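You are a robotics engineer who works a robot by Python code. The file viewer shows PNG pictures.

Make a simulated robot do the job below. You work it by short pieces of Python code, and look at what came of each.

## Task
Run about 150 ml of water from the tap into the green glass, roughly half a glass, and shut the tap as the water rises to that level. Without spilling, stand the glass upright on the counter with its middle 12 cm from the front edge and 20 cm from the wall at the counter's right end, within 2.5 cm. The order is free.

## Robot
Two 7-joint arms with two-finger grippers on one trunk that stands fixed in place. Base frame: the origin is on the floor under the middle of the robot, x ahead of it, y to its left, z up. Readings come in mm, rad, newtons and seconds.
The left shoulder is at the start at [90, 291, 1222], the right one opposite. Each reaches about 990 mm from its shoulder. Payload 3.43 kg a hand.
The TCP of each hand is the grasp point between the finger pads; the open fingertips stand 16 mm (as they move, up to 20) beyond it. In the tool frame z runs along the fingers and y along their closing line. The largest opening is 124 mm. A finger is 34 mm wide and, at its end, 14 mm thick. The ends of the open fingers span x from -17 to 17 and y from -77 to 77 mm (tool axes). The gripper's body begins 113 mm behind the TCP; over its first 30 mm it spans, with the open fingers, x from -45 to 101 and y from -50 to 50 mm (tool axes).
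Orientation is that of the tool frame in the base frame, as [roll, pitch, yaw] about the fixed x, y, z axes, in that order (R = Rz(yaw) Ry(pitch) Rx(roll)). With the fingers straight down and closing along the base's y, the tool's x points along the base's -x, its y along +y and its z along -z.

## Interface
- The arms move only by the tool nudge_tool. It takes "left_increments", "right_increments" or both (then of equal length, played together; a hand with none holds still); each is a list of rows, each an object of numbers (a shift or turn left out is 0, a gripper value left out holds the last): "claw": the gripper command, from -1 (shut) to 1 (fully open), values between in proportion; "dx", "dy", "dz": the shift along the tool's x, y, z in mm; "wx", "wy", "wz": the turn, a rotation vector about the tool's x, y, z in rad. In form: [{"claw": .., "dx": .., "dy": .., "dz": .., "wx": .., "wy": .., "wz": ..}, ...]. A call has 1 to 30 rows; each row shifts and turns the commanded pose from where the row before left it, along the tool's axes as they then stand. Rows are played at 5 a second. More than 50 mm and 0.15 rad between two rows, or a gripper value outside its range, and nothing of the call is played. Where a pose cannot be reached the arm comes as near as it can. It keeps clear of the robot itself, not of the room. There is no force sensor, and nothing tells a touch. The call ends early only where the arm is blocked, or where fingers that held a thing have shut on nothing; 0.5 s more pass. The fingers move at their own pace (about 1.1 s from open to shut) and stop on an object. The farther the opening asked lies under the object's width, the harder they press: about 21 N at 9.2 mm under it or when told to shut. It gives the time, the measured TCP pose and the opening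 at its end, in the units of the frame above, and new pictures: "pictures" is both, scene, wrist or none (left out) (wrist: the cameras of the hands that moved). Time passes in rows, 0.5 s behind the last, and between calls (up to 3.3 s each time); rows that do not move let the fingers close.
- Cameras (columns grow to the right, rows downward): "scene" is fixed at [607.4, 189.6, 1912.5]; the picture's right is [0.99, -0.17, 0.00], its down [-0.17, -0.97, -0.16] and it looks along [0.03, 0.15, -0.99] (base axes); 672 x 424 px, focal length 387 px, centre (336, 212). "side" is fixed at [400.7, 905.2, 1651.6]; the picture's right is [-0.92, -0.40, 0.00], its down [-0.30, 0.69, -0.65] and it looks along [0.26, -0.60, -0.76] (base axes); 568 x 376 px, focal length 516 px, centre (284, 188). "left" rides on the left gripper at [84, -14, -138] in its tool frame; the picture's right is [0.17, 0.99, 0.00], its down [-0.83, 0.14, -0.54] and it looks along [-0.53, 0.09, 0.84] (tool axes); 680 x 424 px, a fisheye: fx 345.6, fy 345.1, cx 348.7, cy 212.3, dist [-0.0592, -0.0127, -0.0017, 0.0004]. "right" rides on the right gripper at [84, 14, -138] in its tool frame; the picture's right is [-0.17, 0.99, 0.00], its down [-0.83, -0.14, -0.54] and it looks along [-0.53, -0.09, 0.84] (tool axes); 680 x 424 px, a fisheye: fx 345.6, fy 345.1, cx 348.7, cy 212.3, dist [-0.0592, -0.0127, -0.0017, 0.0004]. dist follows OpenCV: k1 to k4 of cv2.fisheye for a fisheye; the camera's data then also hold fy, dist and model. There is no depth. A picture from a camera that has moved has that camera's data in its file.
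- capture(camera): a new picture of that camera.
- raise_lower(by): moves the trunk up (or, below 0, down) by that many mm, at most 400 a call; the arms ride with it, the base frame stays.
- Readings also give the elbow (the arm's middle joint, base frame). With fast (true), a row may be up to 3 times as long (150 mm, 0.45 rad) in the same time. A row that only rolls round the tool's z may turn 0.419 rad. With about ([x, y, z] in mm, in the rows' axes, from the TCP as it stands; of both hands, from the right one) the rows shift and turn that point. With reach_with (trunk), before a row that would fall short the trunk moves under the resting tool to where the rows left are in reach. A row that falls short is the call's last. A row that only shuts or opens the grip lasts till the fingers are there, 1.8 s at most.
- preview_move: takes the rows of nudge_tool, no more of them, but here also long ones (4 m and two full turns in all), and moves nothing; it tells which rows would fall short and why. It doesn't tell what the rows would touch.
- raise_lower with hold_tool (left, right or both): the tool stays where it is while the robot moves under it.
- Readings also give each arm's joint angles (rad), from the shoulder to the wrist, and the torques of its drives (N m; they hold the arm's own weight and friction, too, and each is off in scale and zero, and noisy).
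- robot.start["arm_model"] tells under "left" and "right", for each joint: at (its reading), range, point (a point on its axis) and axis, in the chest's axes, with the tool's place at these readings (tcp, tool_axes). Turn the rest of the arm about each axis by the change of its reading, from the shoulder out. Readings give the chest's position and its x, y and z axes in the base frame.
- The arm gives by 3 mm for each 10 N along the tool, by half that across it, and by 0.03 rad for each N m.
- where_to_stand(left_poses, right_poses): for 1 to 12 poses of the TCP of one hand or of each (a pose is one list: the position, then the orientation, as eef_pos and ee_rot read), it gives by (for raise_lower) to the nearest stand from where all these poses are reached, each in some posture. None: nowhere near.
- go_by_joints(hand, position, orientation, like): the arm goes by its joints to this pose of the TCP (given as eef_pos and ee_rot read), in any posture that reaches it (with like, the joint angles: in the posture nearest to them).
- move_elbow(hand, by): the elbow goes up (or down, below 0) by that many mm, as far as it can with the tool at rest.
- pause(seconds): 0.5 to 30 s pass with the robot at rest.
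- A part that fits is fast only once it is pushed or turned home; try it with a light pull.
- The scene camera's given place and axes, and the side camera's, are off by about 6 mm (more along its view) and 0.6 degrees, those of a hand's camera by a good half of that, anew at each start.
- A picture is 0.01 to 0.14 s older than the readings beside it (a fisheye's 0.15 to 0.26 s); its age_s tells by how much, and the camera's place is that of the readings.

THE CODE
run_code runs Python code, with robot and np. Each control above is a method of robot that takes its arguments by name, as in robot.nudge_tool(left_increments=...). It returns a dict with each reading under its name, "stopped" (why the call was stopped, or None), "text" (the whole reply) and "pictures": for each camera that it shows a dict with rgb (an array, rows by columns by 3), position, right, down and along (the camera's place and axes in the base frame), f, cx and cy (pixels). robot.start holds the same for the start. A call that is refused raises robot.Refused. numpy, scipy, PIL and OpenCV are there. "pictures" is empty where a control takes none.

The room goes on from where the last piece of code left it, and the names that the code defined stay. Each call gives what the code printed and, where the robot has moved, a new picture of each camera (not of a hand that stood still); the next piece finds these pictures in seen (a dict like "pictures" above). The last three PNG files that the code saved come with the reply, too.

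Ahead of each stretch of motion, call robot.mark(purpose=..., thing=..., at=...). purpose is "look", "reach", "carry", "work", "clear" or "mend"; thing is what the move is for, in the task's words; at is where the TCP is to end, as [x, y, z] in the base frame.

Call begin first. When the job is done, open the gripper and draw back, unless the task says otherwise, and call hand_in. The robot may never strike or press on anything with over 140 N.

Request:
begin()

```text
The code runs in /workdir/runs/start0.
clock: 0.0
left_eef_pos: [362.3, 493.8, 1153.9]
left_ee_rot: [3.141, -0.001, 3.141]
left_finger_gap: 124.2
left_joint angles: [0.688, 2.22, 0.243, 2.187, -1.447, 0.733, 2.274]
left_joint torques: [7.73, 16.93, 7.15, -4.4, -0.13, -0.11, 0.06]
left_elbow: [92.7, 592.7, 1462.7]
right_eef_pos: [433.4, 26.2, 1189.0]
right_ee_rot: [-3.141, 0.0, 3.141]
right_finger_gap: 123.8
right_joint angles: [2.937, -0.002, -1.639, 1.662, -1.408, 0.794, -3.011]
right_joint torques: [14.85, 6.58, 6.29, -6.03, 0.33, -0.06, -0.25]
right_elbow: [354.3, -258.4, 1498.3]
trunk travel left (down, up): [-376.0, 214.0]
chest position: [72.9, 0.4, 1230.7]
chest axes: [[0.8472, 0.0, -0.5313], [0.0, 1.0, 0.0], [0.5313, 0.0, 0.8472]]
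at 0 s; pictures: scene, right, left, side
```

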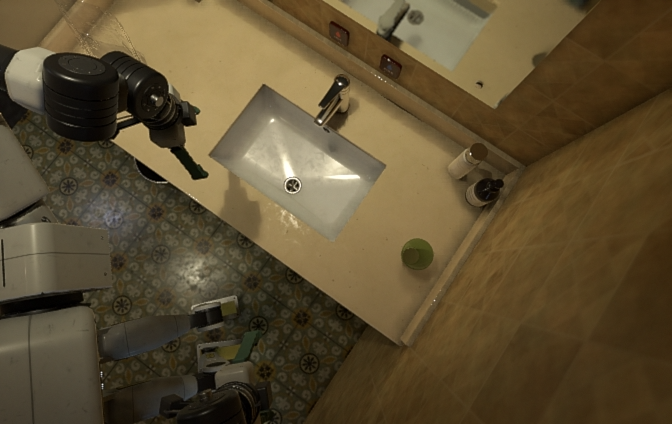

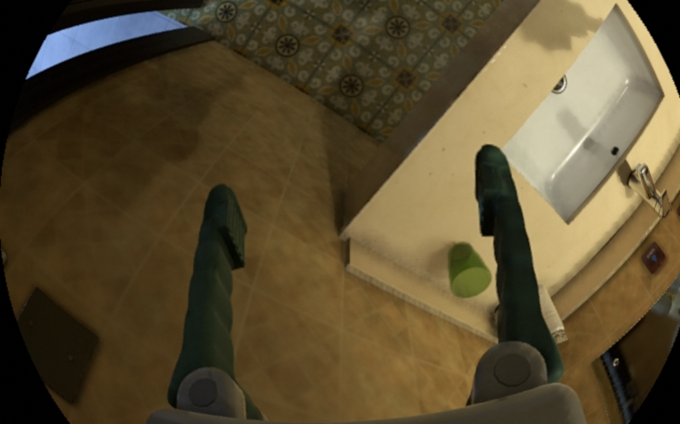

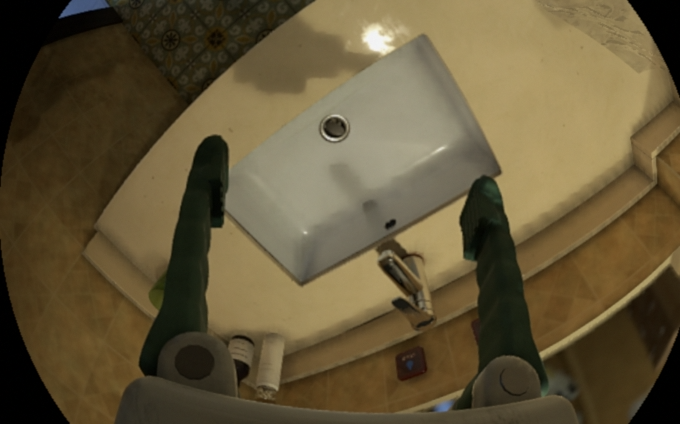

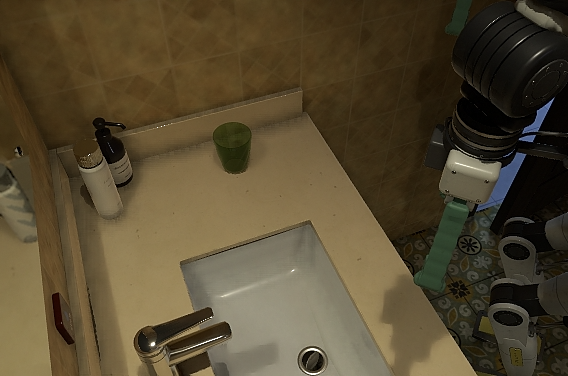

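```python
import numpy as np, cv2, json
from PIL import Image
S=robot.start
print(S.keys())
for k,v in S['pictures'].items():
    print(k,{a:(b if a!='rgb' else b.shape) for a,b in v.items()})
print(json.dumps(S['arm_model'],default=str))
def save(pic,name,box=None,s=3):
    im=Image.fromarray(np.asarray(pic['rgb']).astype(np.uint8))
    if box: im=im.crop(box)
    im=im.resize((int(im.width*s),int(im.height*s)),Image.BICUBIC)
    im.save(name)
P0=S['pictures']
save(P0['scene'],'scene.png',s=2.5)
save(P0['side'],'side.png',s=3)
save(P0['left'],'left.png',s=2.5)
```

```text
dict_keys(['stopped', 'text', 'clock', 'left_eef_pos', 'left_ee_rot', 'left_finger_gap', 'left_joint angles', 'left_joint torques', 'left_elbow', 'right_eef_pos', 'right_ee_rot', 'right_finger_gap', 'right_joint angles', 'right_joint torques', 'right_elbow', 'trunk travel left (down, up)', 'chest position', 'chest axes', 'pictures', 'arm_model'])
scene {'position': array([ 607.4,  189.6, 1912.5]), 'right': array([ 0.9853, -0.1706,  0.    ]), 'down': array([-0.1685, -0.9731, -0.157 ]), 'along': array([ 0.0268,  0.1547, -0.9876]), 'f': 386.6, 'cx': 336.0, 'cy': 212.0, 'age_s': 0.118, 'rgb': (424, 672, 3)}
right {'position': array([ 348.9,   39.8, 1326. ]), 'right': array([ 1.657e-01,  9.862e-01, -8.000e-04]), 'down': array([ 0.8304, -0.1391,  0.5396]), 'along': array([ 0.532 , -0.0901, -0.842 ]), 'f': 345.6, 'cx': 348.7, 'cy': 212.3, 'fy': 345.1, 'dist': array([-0.0592, -0.0127, -0.0017,  0.0004]), 'model': 'fisheye', 'age_s': 0.22, 'rgb': (424, 680, 3)}
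left {'position': array([ 278.7,  477.7, 1292.7]), 'right': array([-1.669e-01,  9.860e-01,  5.000e-04]), 'down': array([0.8305, 0.1403, 0.539 ]), 'along': array([ 0.5314,  0.0904, -0.8423]), 'f': 345.6, 'cx': 348.7, 'cy': 212.3, 'fy': 345.1, 'dist': array([-0.0592, -0.0127, -0.0017,  0.0004]), 'model': 'fisheye', 'age_s': 0.2, 'rgb': (424, 680, 3)}
side {'position': array([ 400.7,  905.2, 1651.6]), 'right': array([-0.9179, -0.3969,  0.    ]), 'down': array([-0.3005,  0.6949, -0.6534]), 'along': array([ 0.2593, -0.5997, -0.757 ]), 'f': 516.5, 'cx': 284.0, 'cy': 188.0, 'age_s': 0.109, 'rgb': (376, 568, 3)}
{"left": {"at": [0.68714, 2.21971, 0.24208, 2.18707, -1.44758, 0.73356, 2.27381], "range": [[-1.15192, 2.96706], [-0.40143, 2.56563], [-2.56563, 2.56563], [0.03491, 2.51327], [-1.46608, 1.46608], [-2.00713, 2.00713], [-3.00197, 3.00197]], "point": [[20.0, 216.1, 0.0], [20.0, 291.0, 0.0], [-24.2, 383.0, 53.9], [-107.3, 592.9, 204.3], [96.5, 452.0, 327.7], [157.6, 493.0, 295.7], [186.8, 493.0, 249.1]], "axis": [[0.0, -1.0, 0.0], [0.7731, 0.0, 0.6343], [0.3833, -0.7968, -0.4671], [0.6759, 0.5867, -0.446], [-0.0511, -0.5665, -0.8225], [-0.6465, 0.6465, -0.4051], [-0.5312, -0.0003, 0.8472]], "slides": [false, false, false, false, false, false, false], "tcp": [287.7, 493.1, 88.1], "tool_axes": [[-0.8472, -0.0001, -0.5312], [-0.0002, 1.0, 0.0002], [0.5312, 0.0003, -0.8472]]}, "right": {"at": [2.93721, -0.00192, -1.63956, 1.66173, -1.40796, 0.795, -3.00999], "range": [[-1.15192, 2.96706], [-0.40143, 2.56563], [-2.56563, 2.56563], [0.03491, 2.51327], [-1.46608, 1.46608], [-2.00713, 2.00713], [-3.00197, 3.00197]], "point": [[20.0, -216.0, 0.0], [20.0, -291.0, 0.0], [43.4, -290.8, 113.0], [100.3, -258.2, 376.3], [120.2, 17.8, 378.8], [198.2, 25.3, 361.4], [227.5, 25.3, 314.8]], "axis":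 [[0.0, -1.0, 0.0], [0.9792, 0.0, -0.203], [0.203, 0.0018, 0.9792], [-0.9769, 0.0688, 0.2024], [0.2082, 0.0924, 0.9737], [-0.1108, 0.9913, -0.0704], [0.5319, -0.0007, -0.8468]], "slides": [false, false, false, false, false, false, false], "tcp": [328.5, 25.2, 153.9], "tool_axes": [[-0.8468, 0.0, -0.5319], [0.0004, 1.0, -0.0006], [0.5319, -0.0007, -0.8468]]}}
at 0 s; pictures: scene.png, side.png, left.png
```

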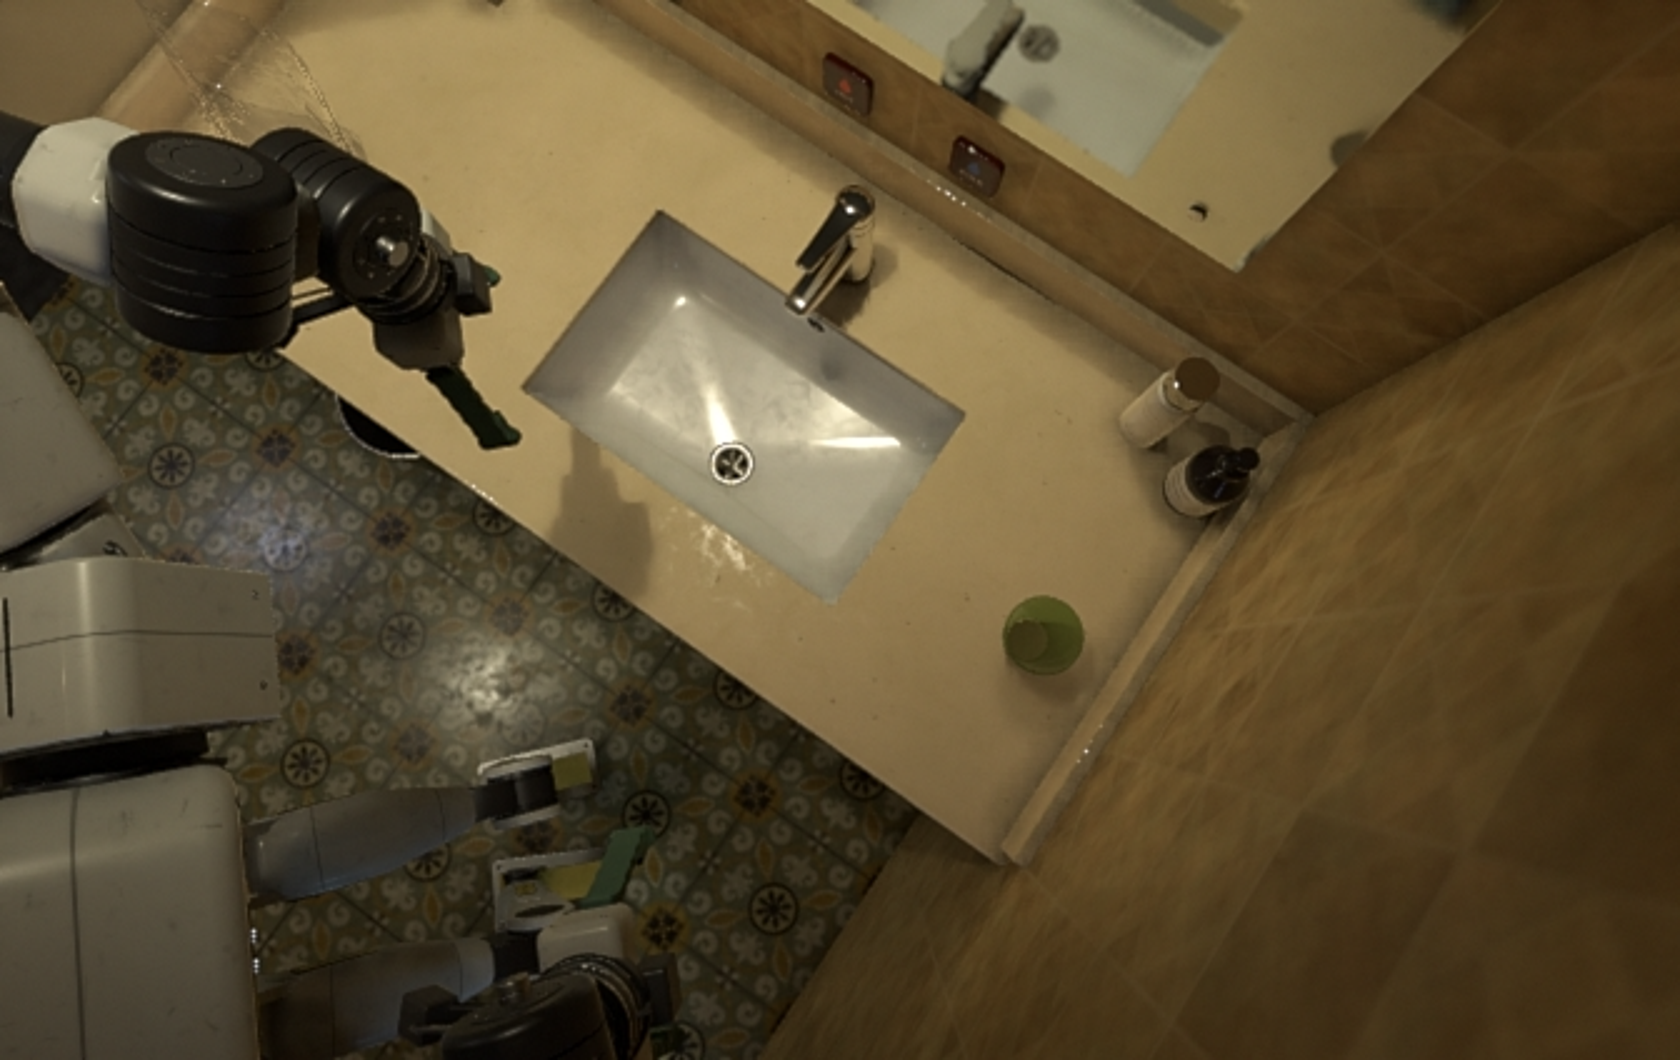

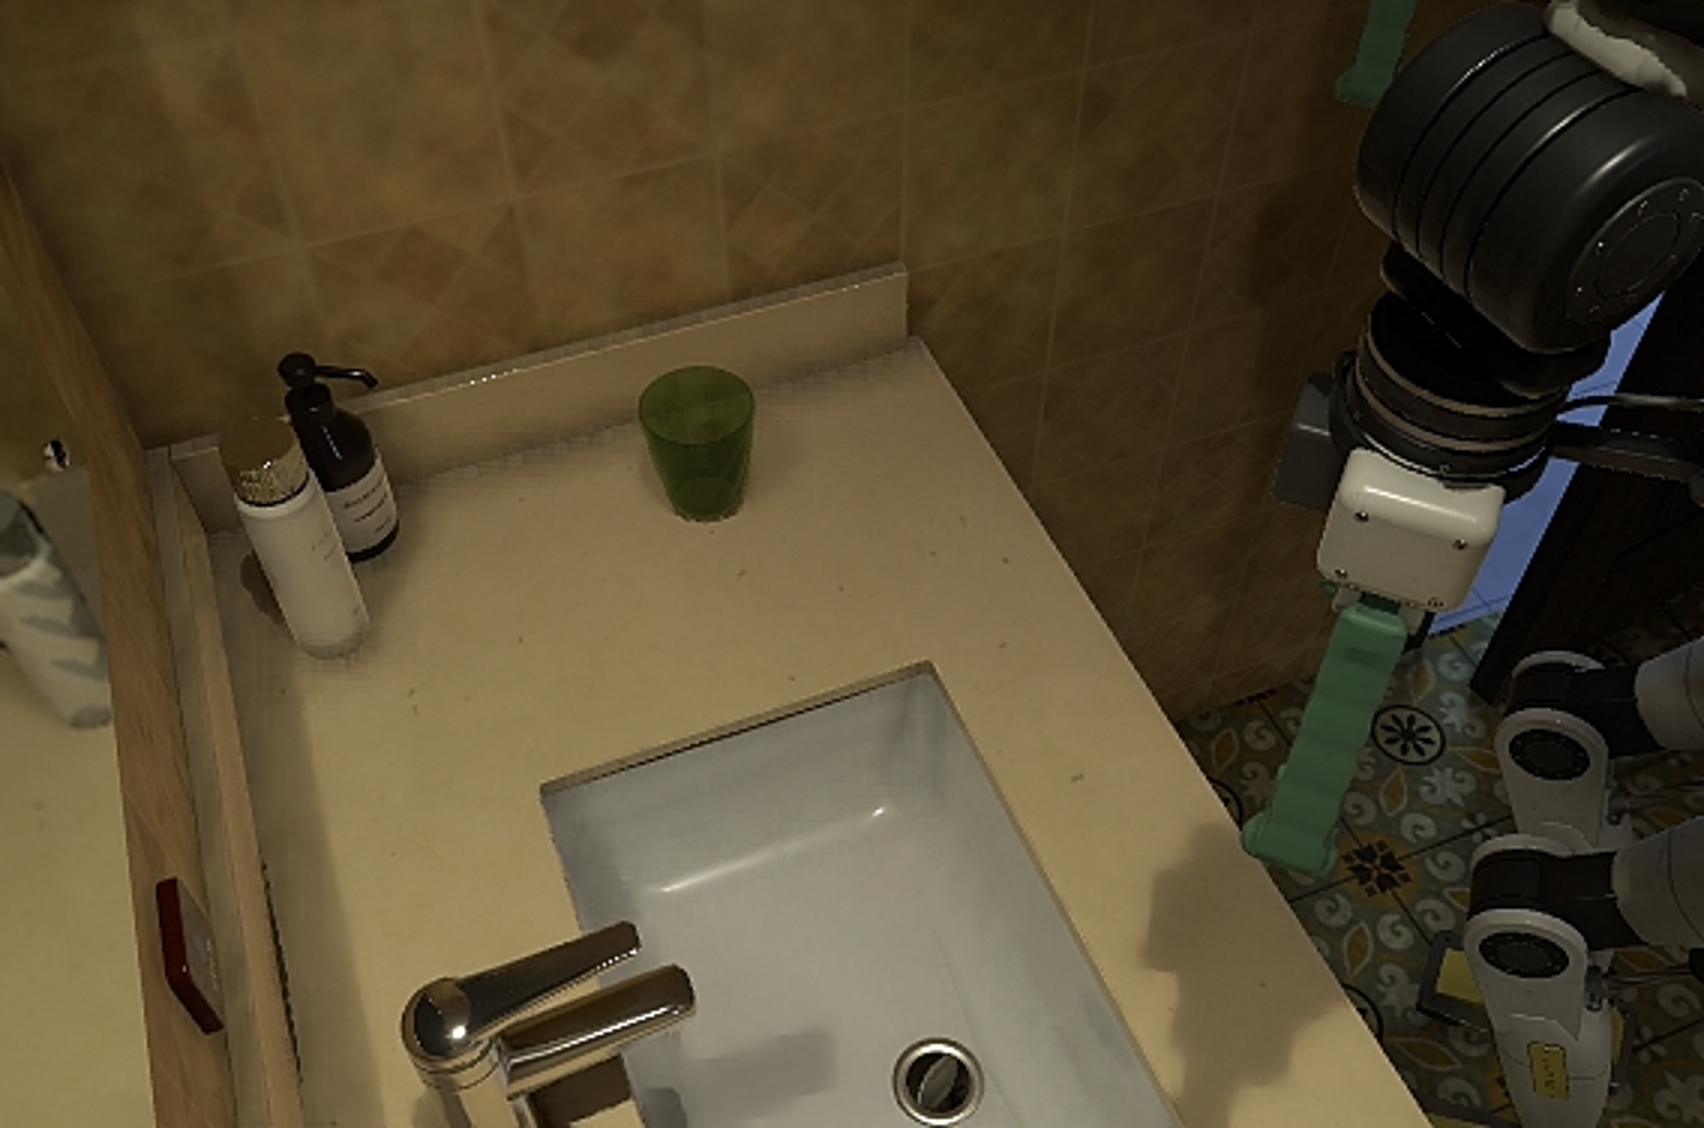

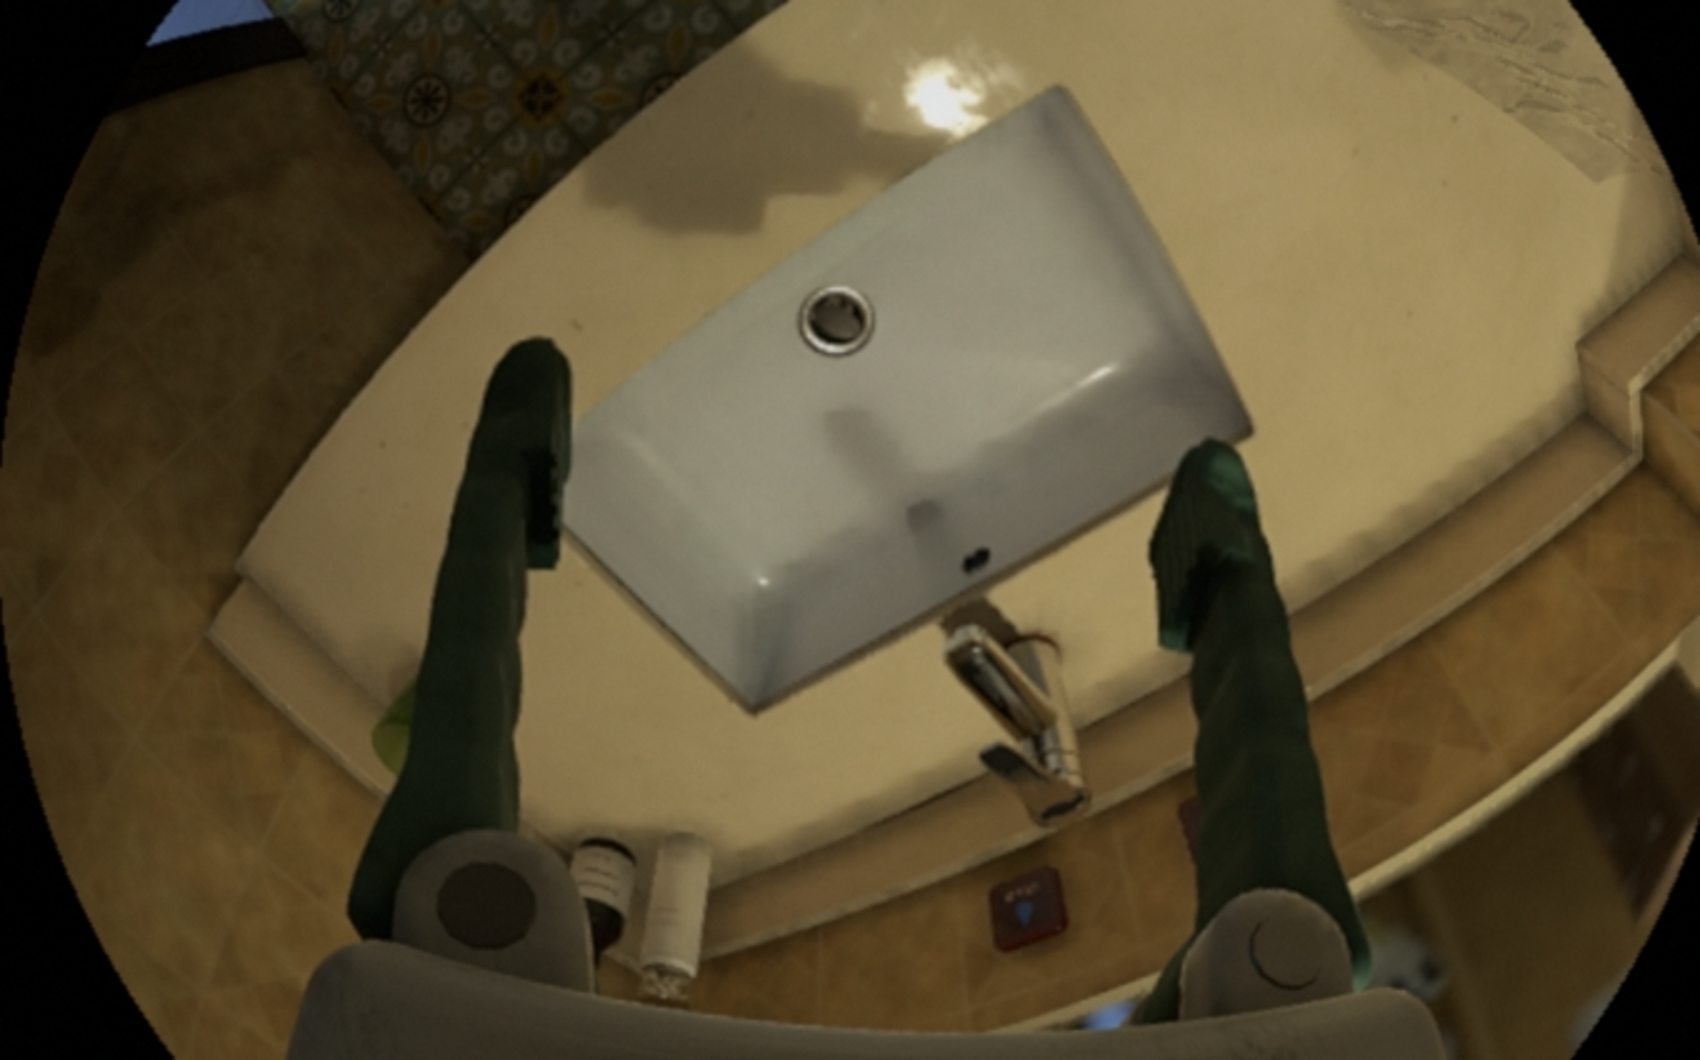

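```python
from PIL import ImageDraw
def crop(pic,box,s=8,gamma=0.7,grid=10,marks=None):
    a=np.asarray(pic['rgb']).astype(np.float32)/255
    a=(a**gamma*255).clip(0,255).astype(np.uint8)
    im=Image.fromarray(a).crop(box)
    im=im.resize((int(im.width*s),int(im.height*s)),Image.BICUBIC)
    d=ImageDraw.Draw(im)
    if grid:
        for x in range((box[0]//grid+1)*grid,box[2],grid):
            X=(x-box[0])*s
            d.line([(X,0),(X,7)],fill=(0,255,255)); d.text((X+2,7),str(x),fill=(0,255,255))
            for y in range((box[1]//grid+1)*grid,box[3],grid):
                Y=(y-box[1])*s; d.line([(X-1,Y),(X+1,Y)],fill=(0,255,255)); d.line([(X,Y-1),(X,Y+1)],fill=(0,255,255))
        for y in range((box[1]//grid+1)*grid,box[3],grid):
            Y=(y-box[1])*s
            d.line([(0,Y),(7,Y)],fill=(0,255,255)); d.text((8,Y-4),str(y),fill=(0,255,255))
    if marks is not None:
        for m in marks:
            X=(m[0]-box[0])*s;Y=(m[1]-box[1])*s
            d.ellipse([X-1,Y-1,X+1,Y+1],fill=(255,0,0))
    return im
def tile(ims,name):
    W=sum(i.width for i in ims);H=max(i.height for i in ims)
    o=Image.new('RGB',(W,H));x=0
    for i in ims:o.paste(i,(x,0));x+=i.width
    o.save(name)
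tile([crop(P0['scene'],(300,60,370,145),10),crop(P0['left'],(365,235,450,340),9)],'a.png')
tile([crop(P0['side'],(120,290,250,376),10)],'b.png')
tile([crop(P0['right'],(600,140,680,240),9),crop(P0['right'],(430,225,510,310),9)],'c.png')
```

```text
at 0 s; pictures: a.png, b.png, c.png
```

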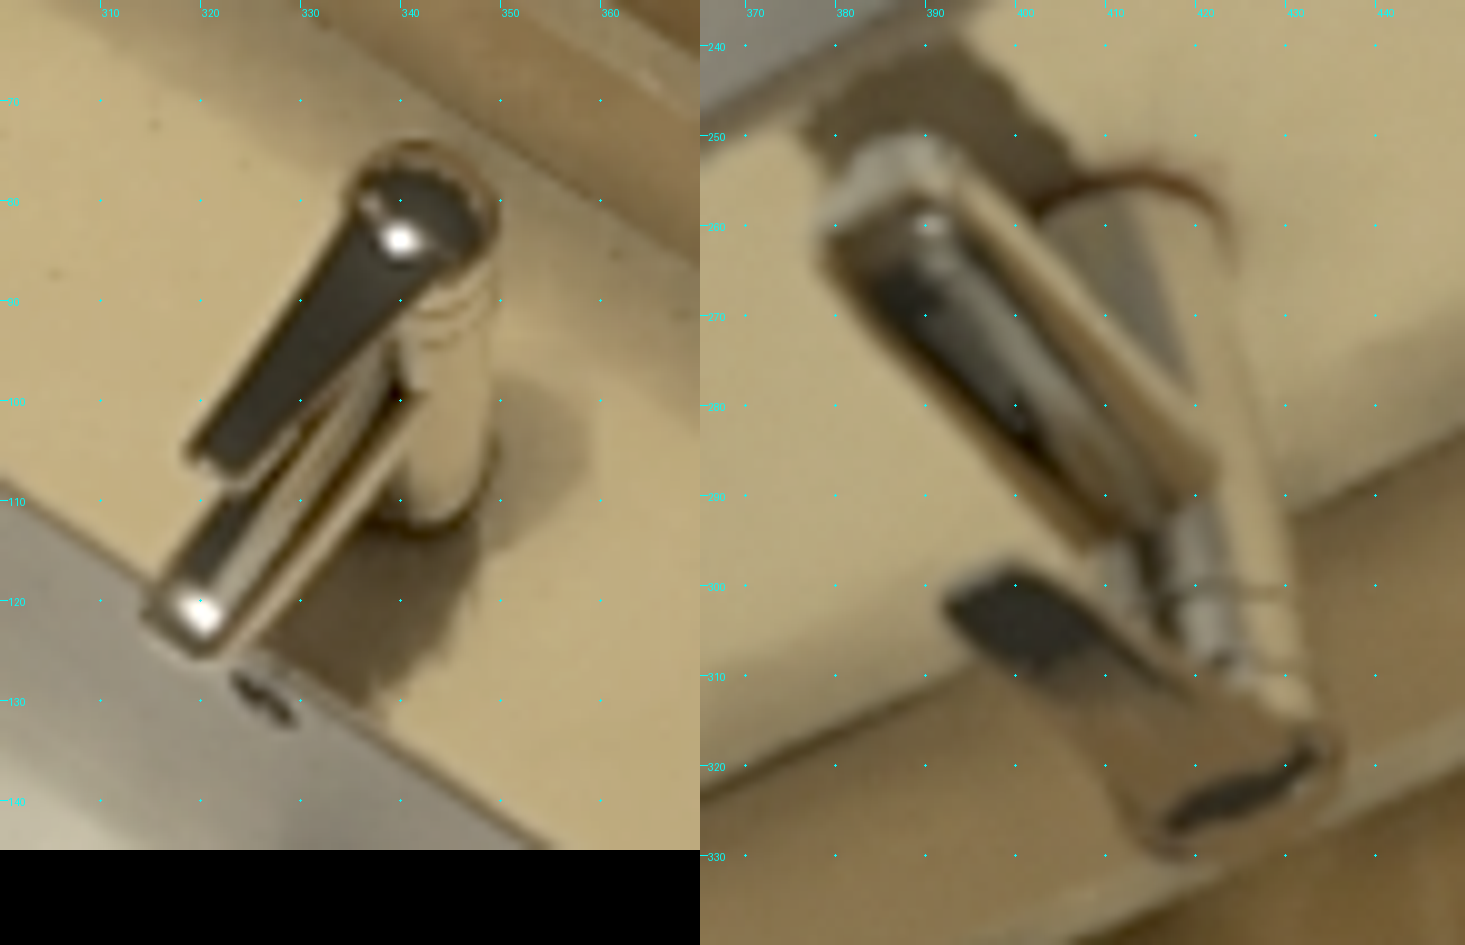

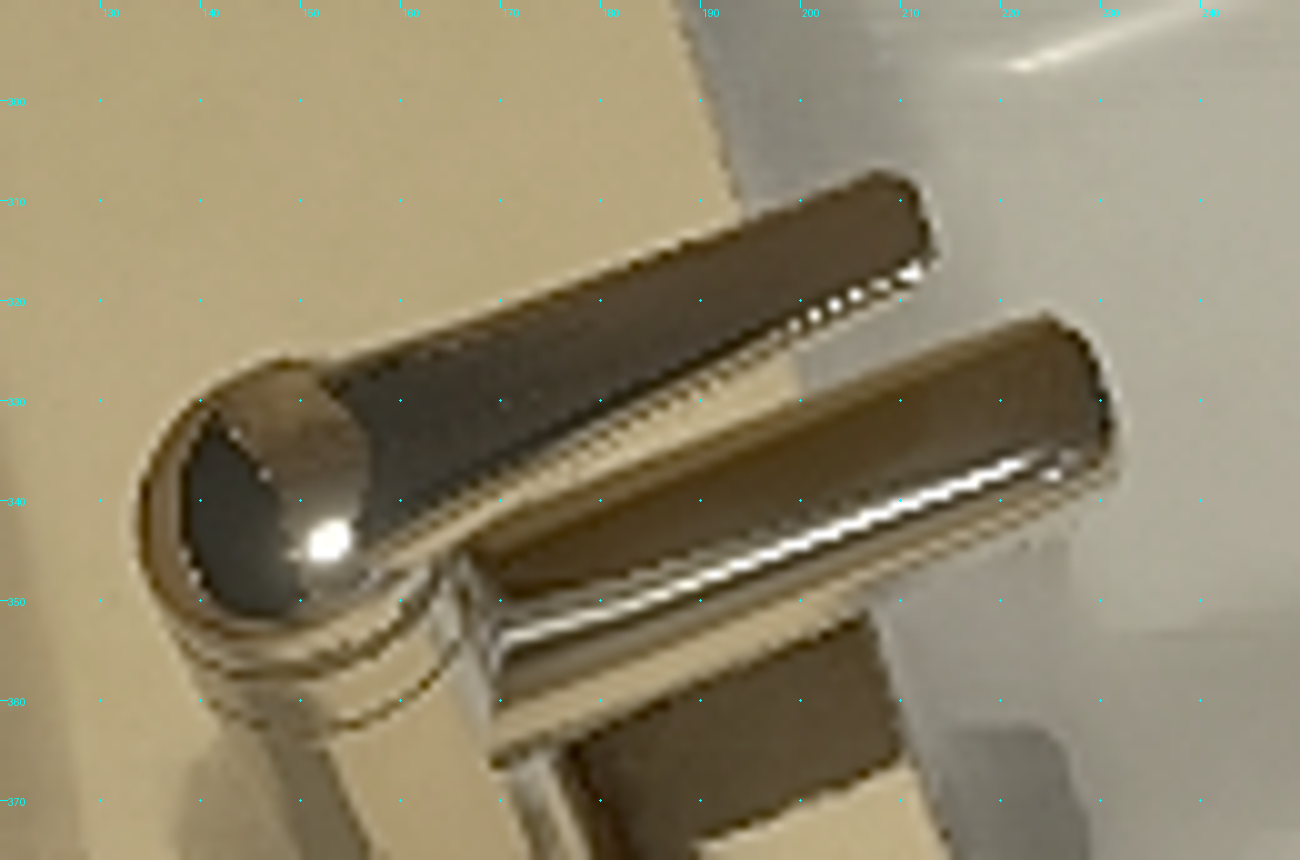

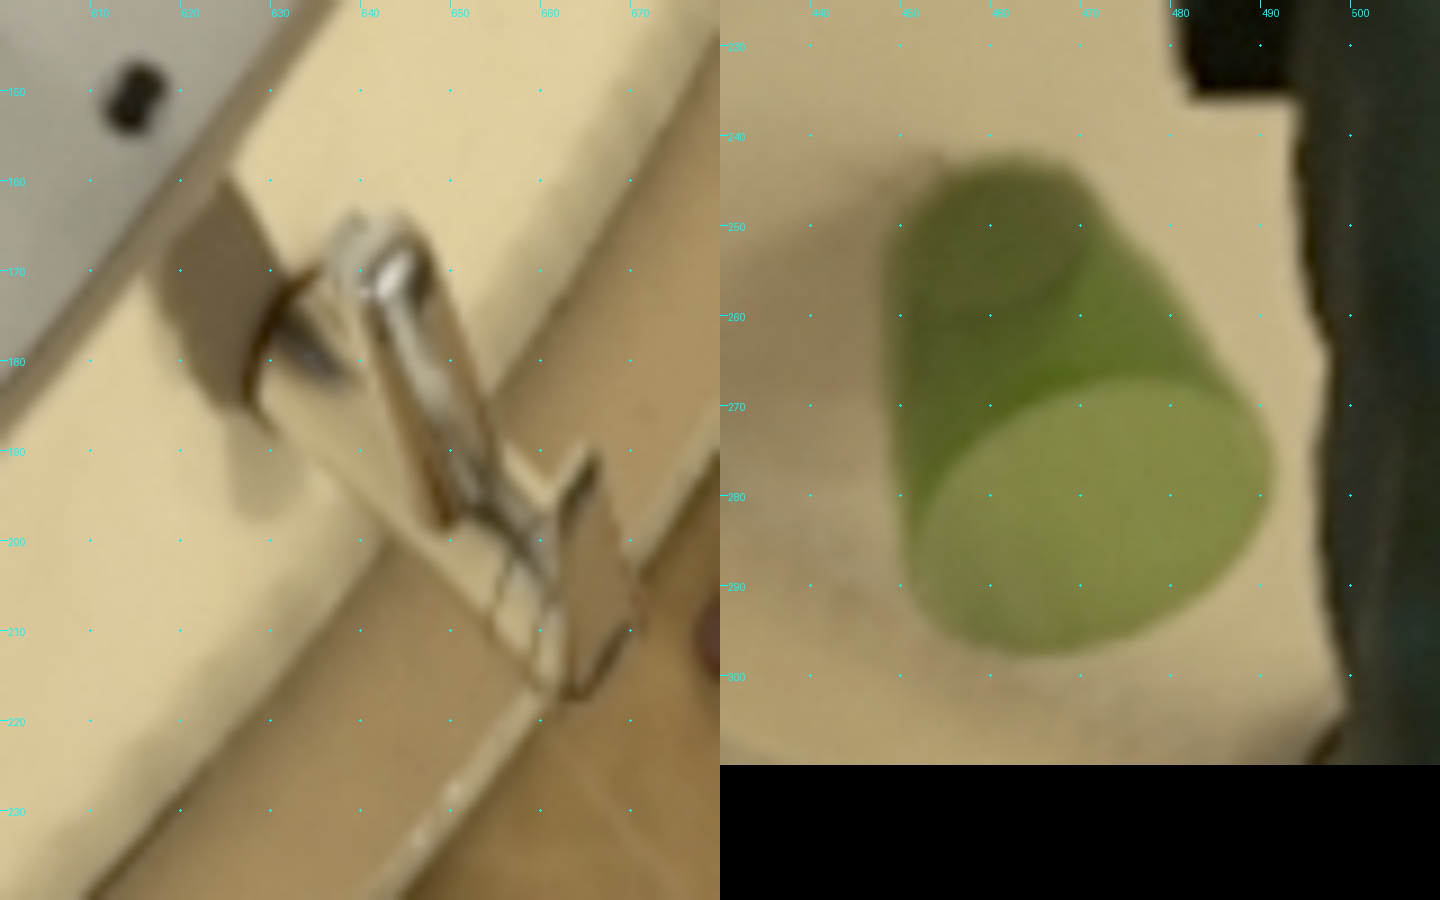

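```python
def multi(specs,name,h=14,s=12,cols=4,grid=5,gamma=0.7):
    ims=[]
    for pic,(x,y) in specs:
        ims.append(crop(pic,(x-h,y-h,x+h,y+h),s,grid=grid,gamma=gamma))
    w=ims[0].width
    rows=(len(ims)+cols-1)//cols
    o=Image.new('RGB',((w+4)*cols,(w+4)*rows))
    for i,im in enumerate(ims):o.paste(im,((i%cols)*(w+4),(i//cols)*(w+4)))
    o.save(name)
sc,sd,L,R=P0['scene'],P0['side'],P0['left'],P0['right']
multi([(sc,p) for p in [(264,85),(210,155),(386,165),(334,240),(293,185),(402,343),(327,130),(524,168)]]+[(sd,p) for p in [(181,263),(310,221),(313,361),(304,112)]],'a.png')
multi([(L,p) for p in [(424,35),(500,172),(302,285),(334,128),(96,228),(84,253),(390,224),(411,363)]]+[(sd,p) for p in [(301,90),(55,151)]]+[(sc,(390,66))],'b.png')
multi([(R,p) for p in [(617,5),(663,95),(568,223),(505,150),(559,84),(341,236),(348,268),(654,258)]],'c.png')
```

```text
at 0 s; pictures: a.png, b.png, c.png
```

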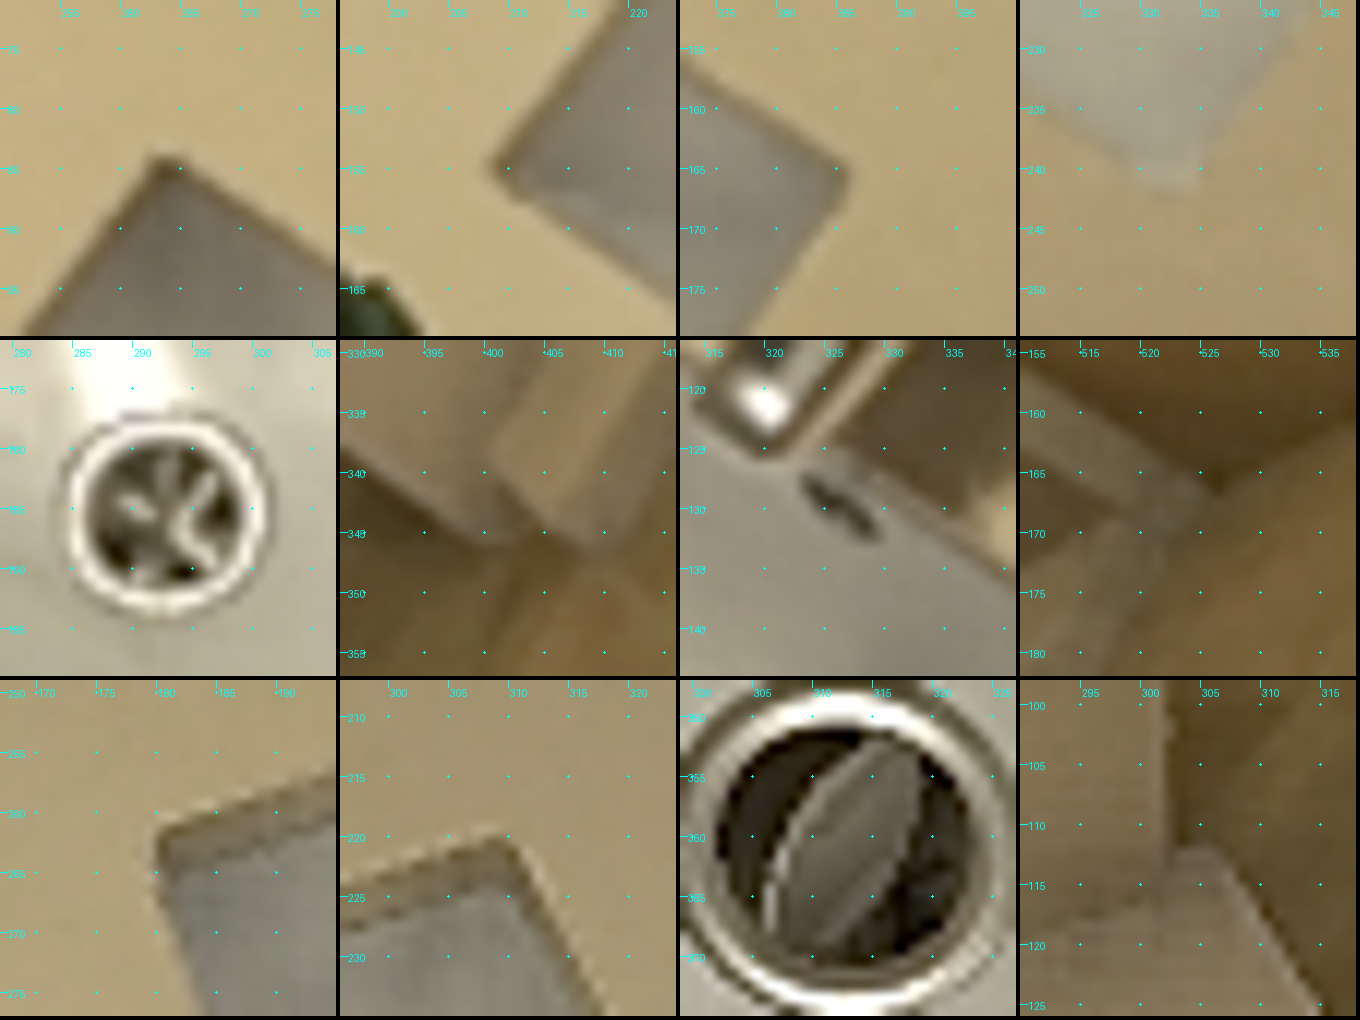

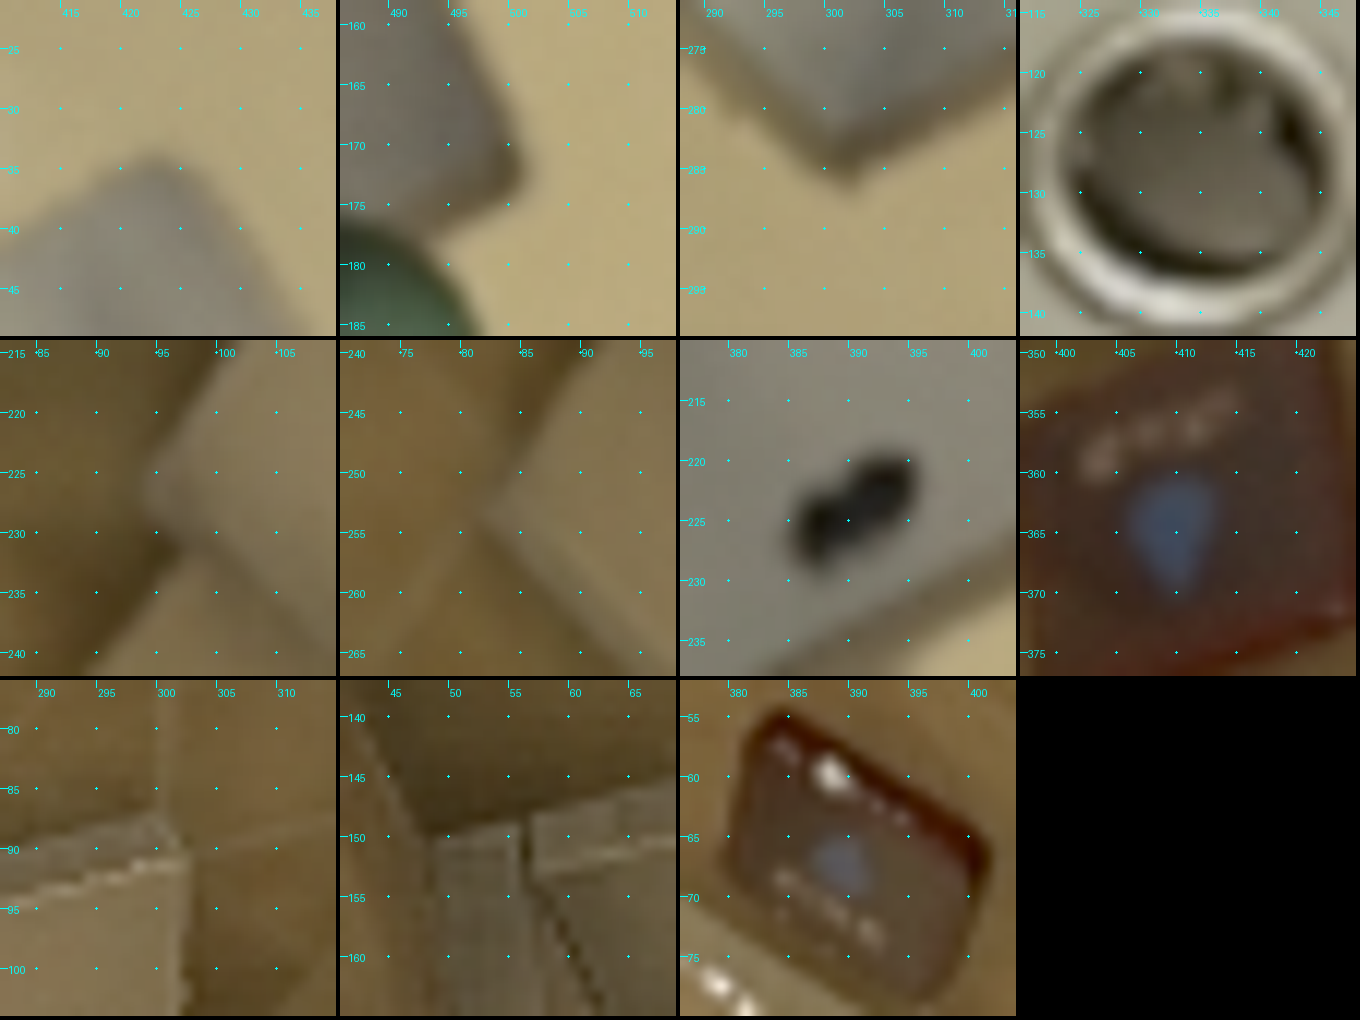

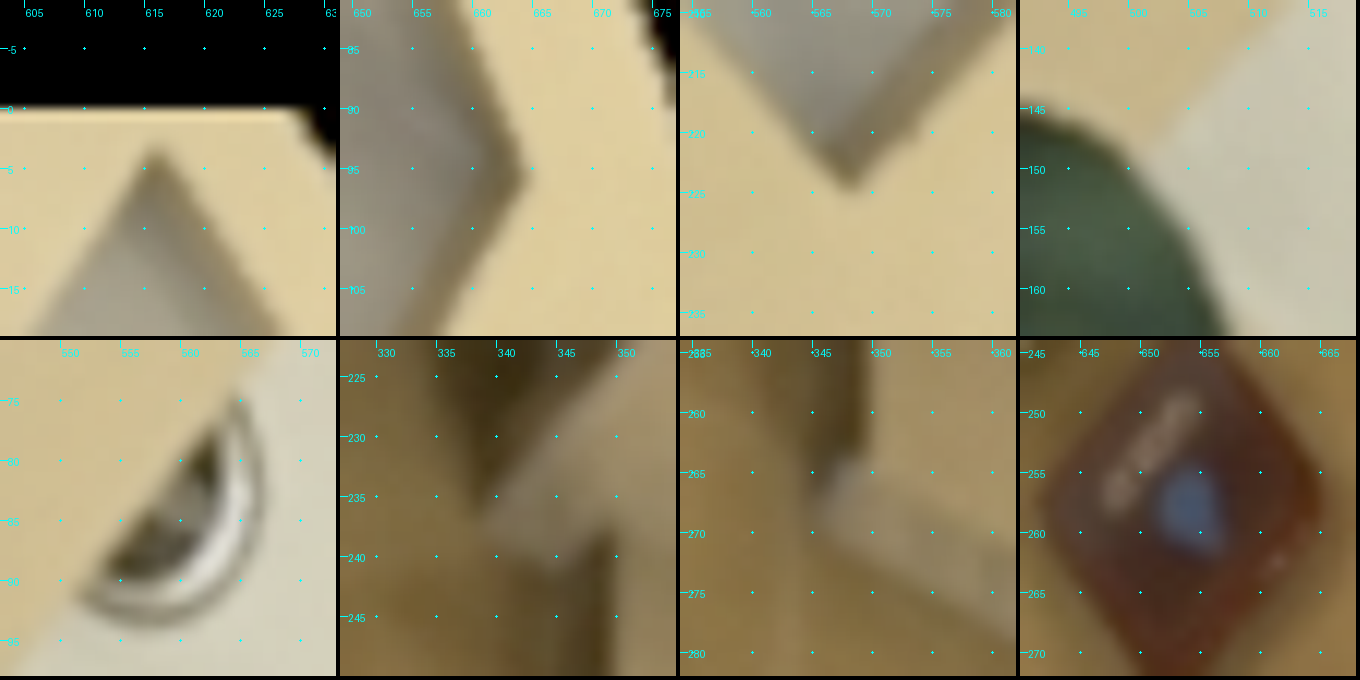

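```python
from scipy.spatial.transform import Rotation as Rot
from scipy.optimize import least_squares
np.set_printoptions(precision=2,suppress=True,linewidth=160)
def camR(p): 
    M=np.array([p['right'],p['down'],p['along']]).T
    u,_,vt=np.linalg.svd(M);return u@vt
def adj(p,d):
    q=dict(p);Rm=camR(p)
    q['position']=np.array(p['position'])+Rm@np.array(d[:3])
    R2=Rm@Rot.from_rotvec(d[3:6]).as_matrix()
    q['right'],q['down'],q['along']=R2.T
    return q
def proj(p,X):
    X=np.asarray(X,float);c=(X-p['position'])@camR(p)
    if p.get('model')=='fisheye':
        r=np.hypot(c[...,0],c[...,1]);th=np.arctan2(r,c[...,2]);k=p['dist']
        td=th*(1+k[0]*th**2+k[1]*th**4+k[2]*th**6+k[3]*th**8)
        return np.stack([p['cx']+p['f']*td*c[...,0]/np.maximum(r,1e-9),p['cy']+p['fy']*td*c[...,1]/np.maximum(r,1e-9)],-1)
    return np.stack([p['cx']+p['f']*c[...,0]/c[...,2],p['cy']+p['f']*c[...,1]/c[...,2]],-1)
def ray(p,uv):
    if p.get('model')=='fisheye':
        x=(uv[0]-p['cx'])/p['f'];y=(uv[1]-p['cy'])/p['fy'];td=np.hypot(x,y);th=td;k=p['dist']
        for _ in range(50): th=td/(1+k[0]*th**2+k[1]*th**4+k[2]*th**6+k[3]*th**8)
        d=np.array([np.sin(th)*x/td,np.sin(th)*y/td,np.cos(th)])
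    else: d=np.array([(uv[0]-p['cx'])/p['f'],(uv[1]-p['cy'])/p['f'],1])
    d=camR(p)@d;return np.array(p['position'],float),d/np.linalg.norm(d)
def tri(obs):
    A=np.zeros((3,3));b=np.zeros(3)
    for p,uv in obs:
        o,d=ray(p,uv);M=np.eye(3)-np.outer(d,d);A+=M;b+=M@o
    X=np.linalg.solve(A,b)
    return X,np.array([np.linalg.norm(proj(p,X)-uv) for p,uv in obs])
def onz(p,uv,z):
    o,d=ray(p,uv);return o+d*(z-o[2])/d[2]
OBS={
'sBL':{'scene':(263.3,83.5),'left':(502,174),'right':(665,96)},
'sFL':{'scene':(208,155.2),'left':(423.3,33),'right':(616,2.5)},
'sBR':{'scene':(386.8,165.3),'side':(179.5,261.3),'left':(301.6,287.3),'right':(568,225.3)},
'sFR':{'scene':(333.2,242.7),'side':(310,219.8)},
'drain':{'scene':(292.7,185.5),'side':(312.8,361.2),'left':(334.6,127.8)},
'ovf':{'scene':(326.4,130.2),'left':(390.5,224),'right':(615,151)},
'cold':{'scene':(389.6,67.5),'left':(409.6,364.7),'right':(654.3,258.2)},
'cFR':{'side':(306,111.6),'left':(93,227.3),'right':(338,237.3),'scene':(401,347.3)},
'upF':{'side':(300,87),'left':(81.3,253.6),'right':(344.6,269.3),'scene':(409.3,347.5)},
'upF2':{'side':(302.6,91),'scene':(400.3,340.7),'right':(349,263.5)},
'upB':{'side':(48,150.3),'scene':(526.5,167)},
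}
for k,o in OBS.items(): print(k,*tri([(P0[c],uv) for c,uv in o.items()]))
cams=['scene','side','left','right'];names=list(OBS)
X0=np.array([tri([(P0[c],uv) for c,uv in OBS[k].items()])[0] for k in names])
def res(v):
    D=v[:24].reshape(4,6);X=v[24:].reshape(-1,3);r=[]
    C={c:adj(P0[c],D[i]) for i,c in enumerate(cams)}
    for j,k in enumerate(names):
        for c,uv in OBS[k].items(): r+=list((proj(C[c],X[j])-uv)/0.5)
    for i in range(4):
        s=1 if i<2 else 0.55
        r+=list(D[i,:3]/(np.array([4,4,7])*s))+list(D[i,3:]/(0.007*s))
    z=[X[names.index(k),2] for k in ['sBL','sFL','sBR','sFR','cFR']]
    r+=list((np.array(z)-np.mean(z))/0.5)
    return np.array(r)
sol=least_squares(res,np.r_[np.zeros(24),X0.ravel()],x_scale='jac',loss='soft_l1')
DC=dict(zip(cams,sol.x[:24].reshape(4,6)));XP=dict(zip(names,sol.x[24:].reshape(-1,3)))
for c in cams: print(c,DC[c][:3],np.degrees(DC[c][3:]))
C0={c:adj(P0[c],DC[c]) for c in cams}
for k,o in OBS.items(): print(k,XP[k],tri([(C0[c],uv) for c,uv in o.items()])[1])
```

```text
sBL [481.05 797.56 785.67] [2.21 6.1  1.69]
sFL [281.83 594.77 788.54] [3.07 6.81 0.45]
sBR [810.68 474.43 781.91] [2.36 0.87 4.82 0.88]
sFR [613.43 278.01 784.45] [0.38 0.52]
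drain [510.07 496.66 627.09] [2.81 1.66 5.56]
ovf [649.68 631.77 739.57] [2.31 5.62 1.62]
cold [842.35 702.19 938.9 ] [2.2  4.69 1.51]
cFR [747.58 -48.95 782.24] [2.2  4.51 0.39 2.73]
upF [759.57 -36.3  865.37] [2.64 4.65 0.55 2.76]
upF2 [746.96 -18.16 864.15] [1.8  3.74 4.94]
upB [1178.46  386.7   867.27] [1.25 0.96]
scene [-1.42  1.99 -0.33] [-0.47 -0.2   0.03]
side [ 2.1   0.28 -3.44] [ 0.23  0.36 -0.09]
left [0.42 1.76 1.71] [-0.23  0.33  0.16]
right [-0.24 -0.4   0.82] [ 0.02 -0.28 -0.37]
sBL [478.79 792.68 784.23] [0.22 0.02 0.19]
sFL [279.4  592.05 784.12] [0.3  0.37 0.12]
sBR [805.13 469.76 784.09] [0.03 0.56 0.55 0.29]
sFR [606.3  268.65 784.07] [0.19 0.27]
drain [505.37 492.78 633.33] [0.02 0.05 0.07]
ovf [646.29 627.49 739.34] [0.32 0.38 0.28]
cold [836.52 696.57 939.21] [0.2  0.17 0.21]
cFR [743.81 -52.19 784.18] [0.59 0.16 0.41 0.48]
upF [755.61 -39.17 867.44] [0.23 0.28 0.26 0.03]
upF2 [742.85 -27.04 867.67] [1.52 2.41 3.13]
upB [1172.83  377.89  865.2 ] [0.07 0.06]
at 0 s; pictures: none, as the robot has not moved
```

```python
ZC=784.1
u=(XP['sBR']-XP['sBL'])+(XP['sFR']-XP['sFL']);v=(XP['sBR']-XP['sFR'])+(XP['sBL']-XP['sFL'])
print(np.degrees(np.arctan2(u[1],u[0])),np.degrees(np.arctan2(v[1],v[0])),np.linalg.norm(u)/2,np.linalg.norm(v)/2)
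ang=np.radians(-44.75)
U=np.array([np.cos(ang),np.sin(ang),0]);V=np.array([-np.sin(ang),np.cos(ang),0]);Z=np.array([0,0,1.])
O=np.array([XP['cFR'][0],XP['cFR'][1],ZC]);RC=np.array([U,V,Z]).T
toC=lambda X:(np.asarray(X)-O)@RC
toB=lambda c:np.asarray(c,float)@RC.T+O
for k in XP: print(k,toC(XP[k]))
T={'levtip':{'scene':(321,107.3),'side':(212,311.5),'left':(395,298.8),'right':(663,192.5)},
'spouttip_top':{'scene':(317.8,123.3),'side':(229.5,328),'left':(385,259),'right':(642,169)},
'cap':{'scene':(342,82),'side':(147.5,338.5),'left':(423,323),'right':(666,211)}}
for k,o in T.items():
    X,e=tri([(C0[c],uv) for c,uv in o.items()]);print(k,X,toC(X),e)
for n,p in [('Lsh',[90,291,1222]),('Rsh',[90,-291,1222]),('Ltcp',S['left_eef_pos']),('Rtcp',S['right_eef_pos']),('Relb',S['right_elbow']),('Lelb',S['left_elbow']),('scene',C0['scene']['position']),('side',C0['side']['position'])]: print(n,toC(p))
tile([crop(sc,(392,230,442,280),14,grid=5),crop(sd,(203,115,263,180),13,grid=5)],'a.png')
save(P0['right'],'b.png',s=2.5)
```

```text
-44.69428606359455 45.252346278538745 459.46827661179583 282.8321640852785
sBL [-783.01  413.44    0.13]
sFL [-783.37  130.58    0.02]
sBR [-323.91  413.85   -0.01]
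sFR [-323.53  131.05   -0.03]
drain [-553.    219.16 -150.77]
ovf [-547.76  414.04  -44.76]
cold [-461.29  597.02  155.11]
cFR [0.   0.   0.08]
upF [-0.78 17.55 83.34]
upF2 [-18.38  17.19  83.57]
upB [  1.91 607.48  81.1 ]
levtip [636.07 610.6  951.34] [-543.13  394.85  167.24] [0.3  0.79 0.77 0.11]
spouttip_top [621.17 596.41 879.71] [-543.72  374.28   95.61] [0.48 1.11 0.73 0.48]
cap [704.84 680.   935.17] [-543.15  492.55  151.07] [0.45 2.56 0.52 1.6 ]
Lsh [-705.93 -216.56  437.9 ]
Rsh [-296.2  -629.89  437.9 ]
Ltcp [-655.32  119.17  369.8 ]
Rtcp [-275.63 -162.86  404.9 ]
Relb [-131.45 -420.67  714.2 ]
Lelb [-916.42   -0.4   678.6 ]
scene [-267.11   73.22 1128.41]
side [-920.75  437.34  869.92]
at 0 s; pictures: a.png, b.png
```

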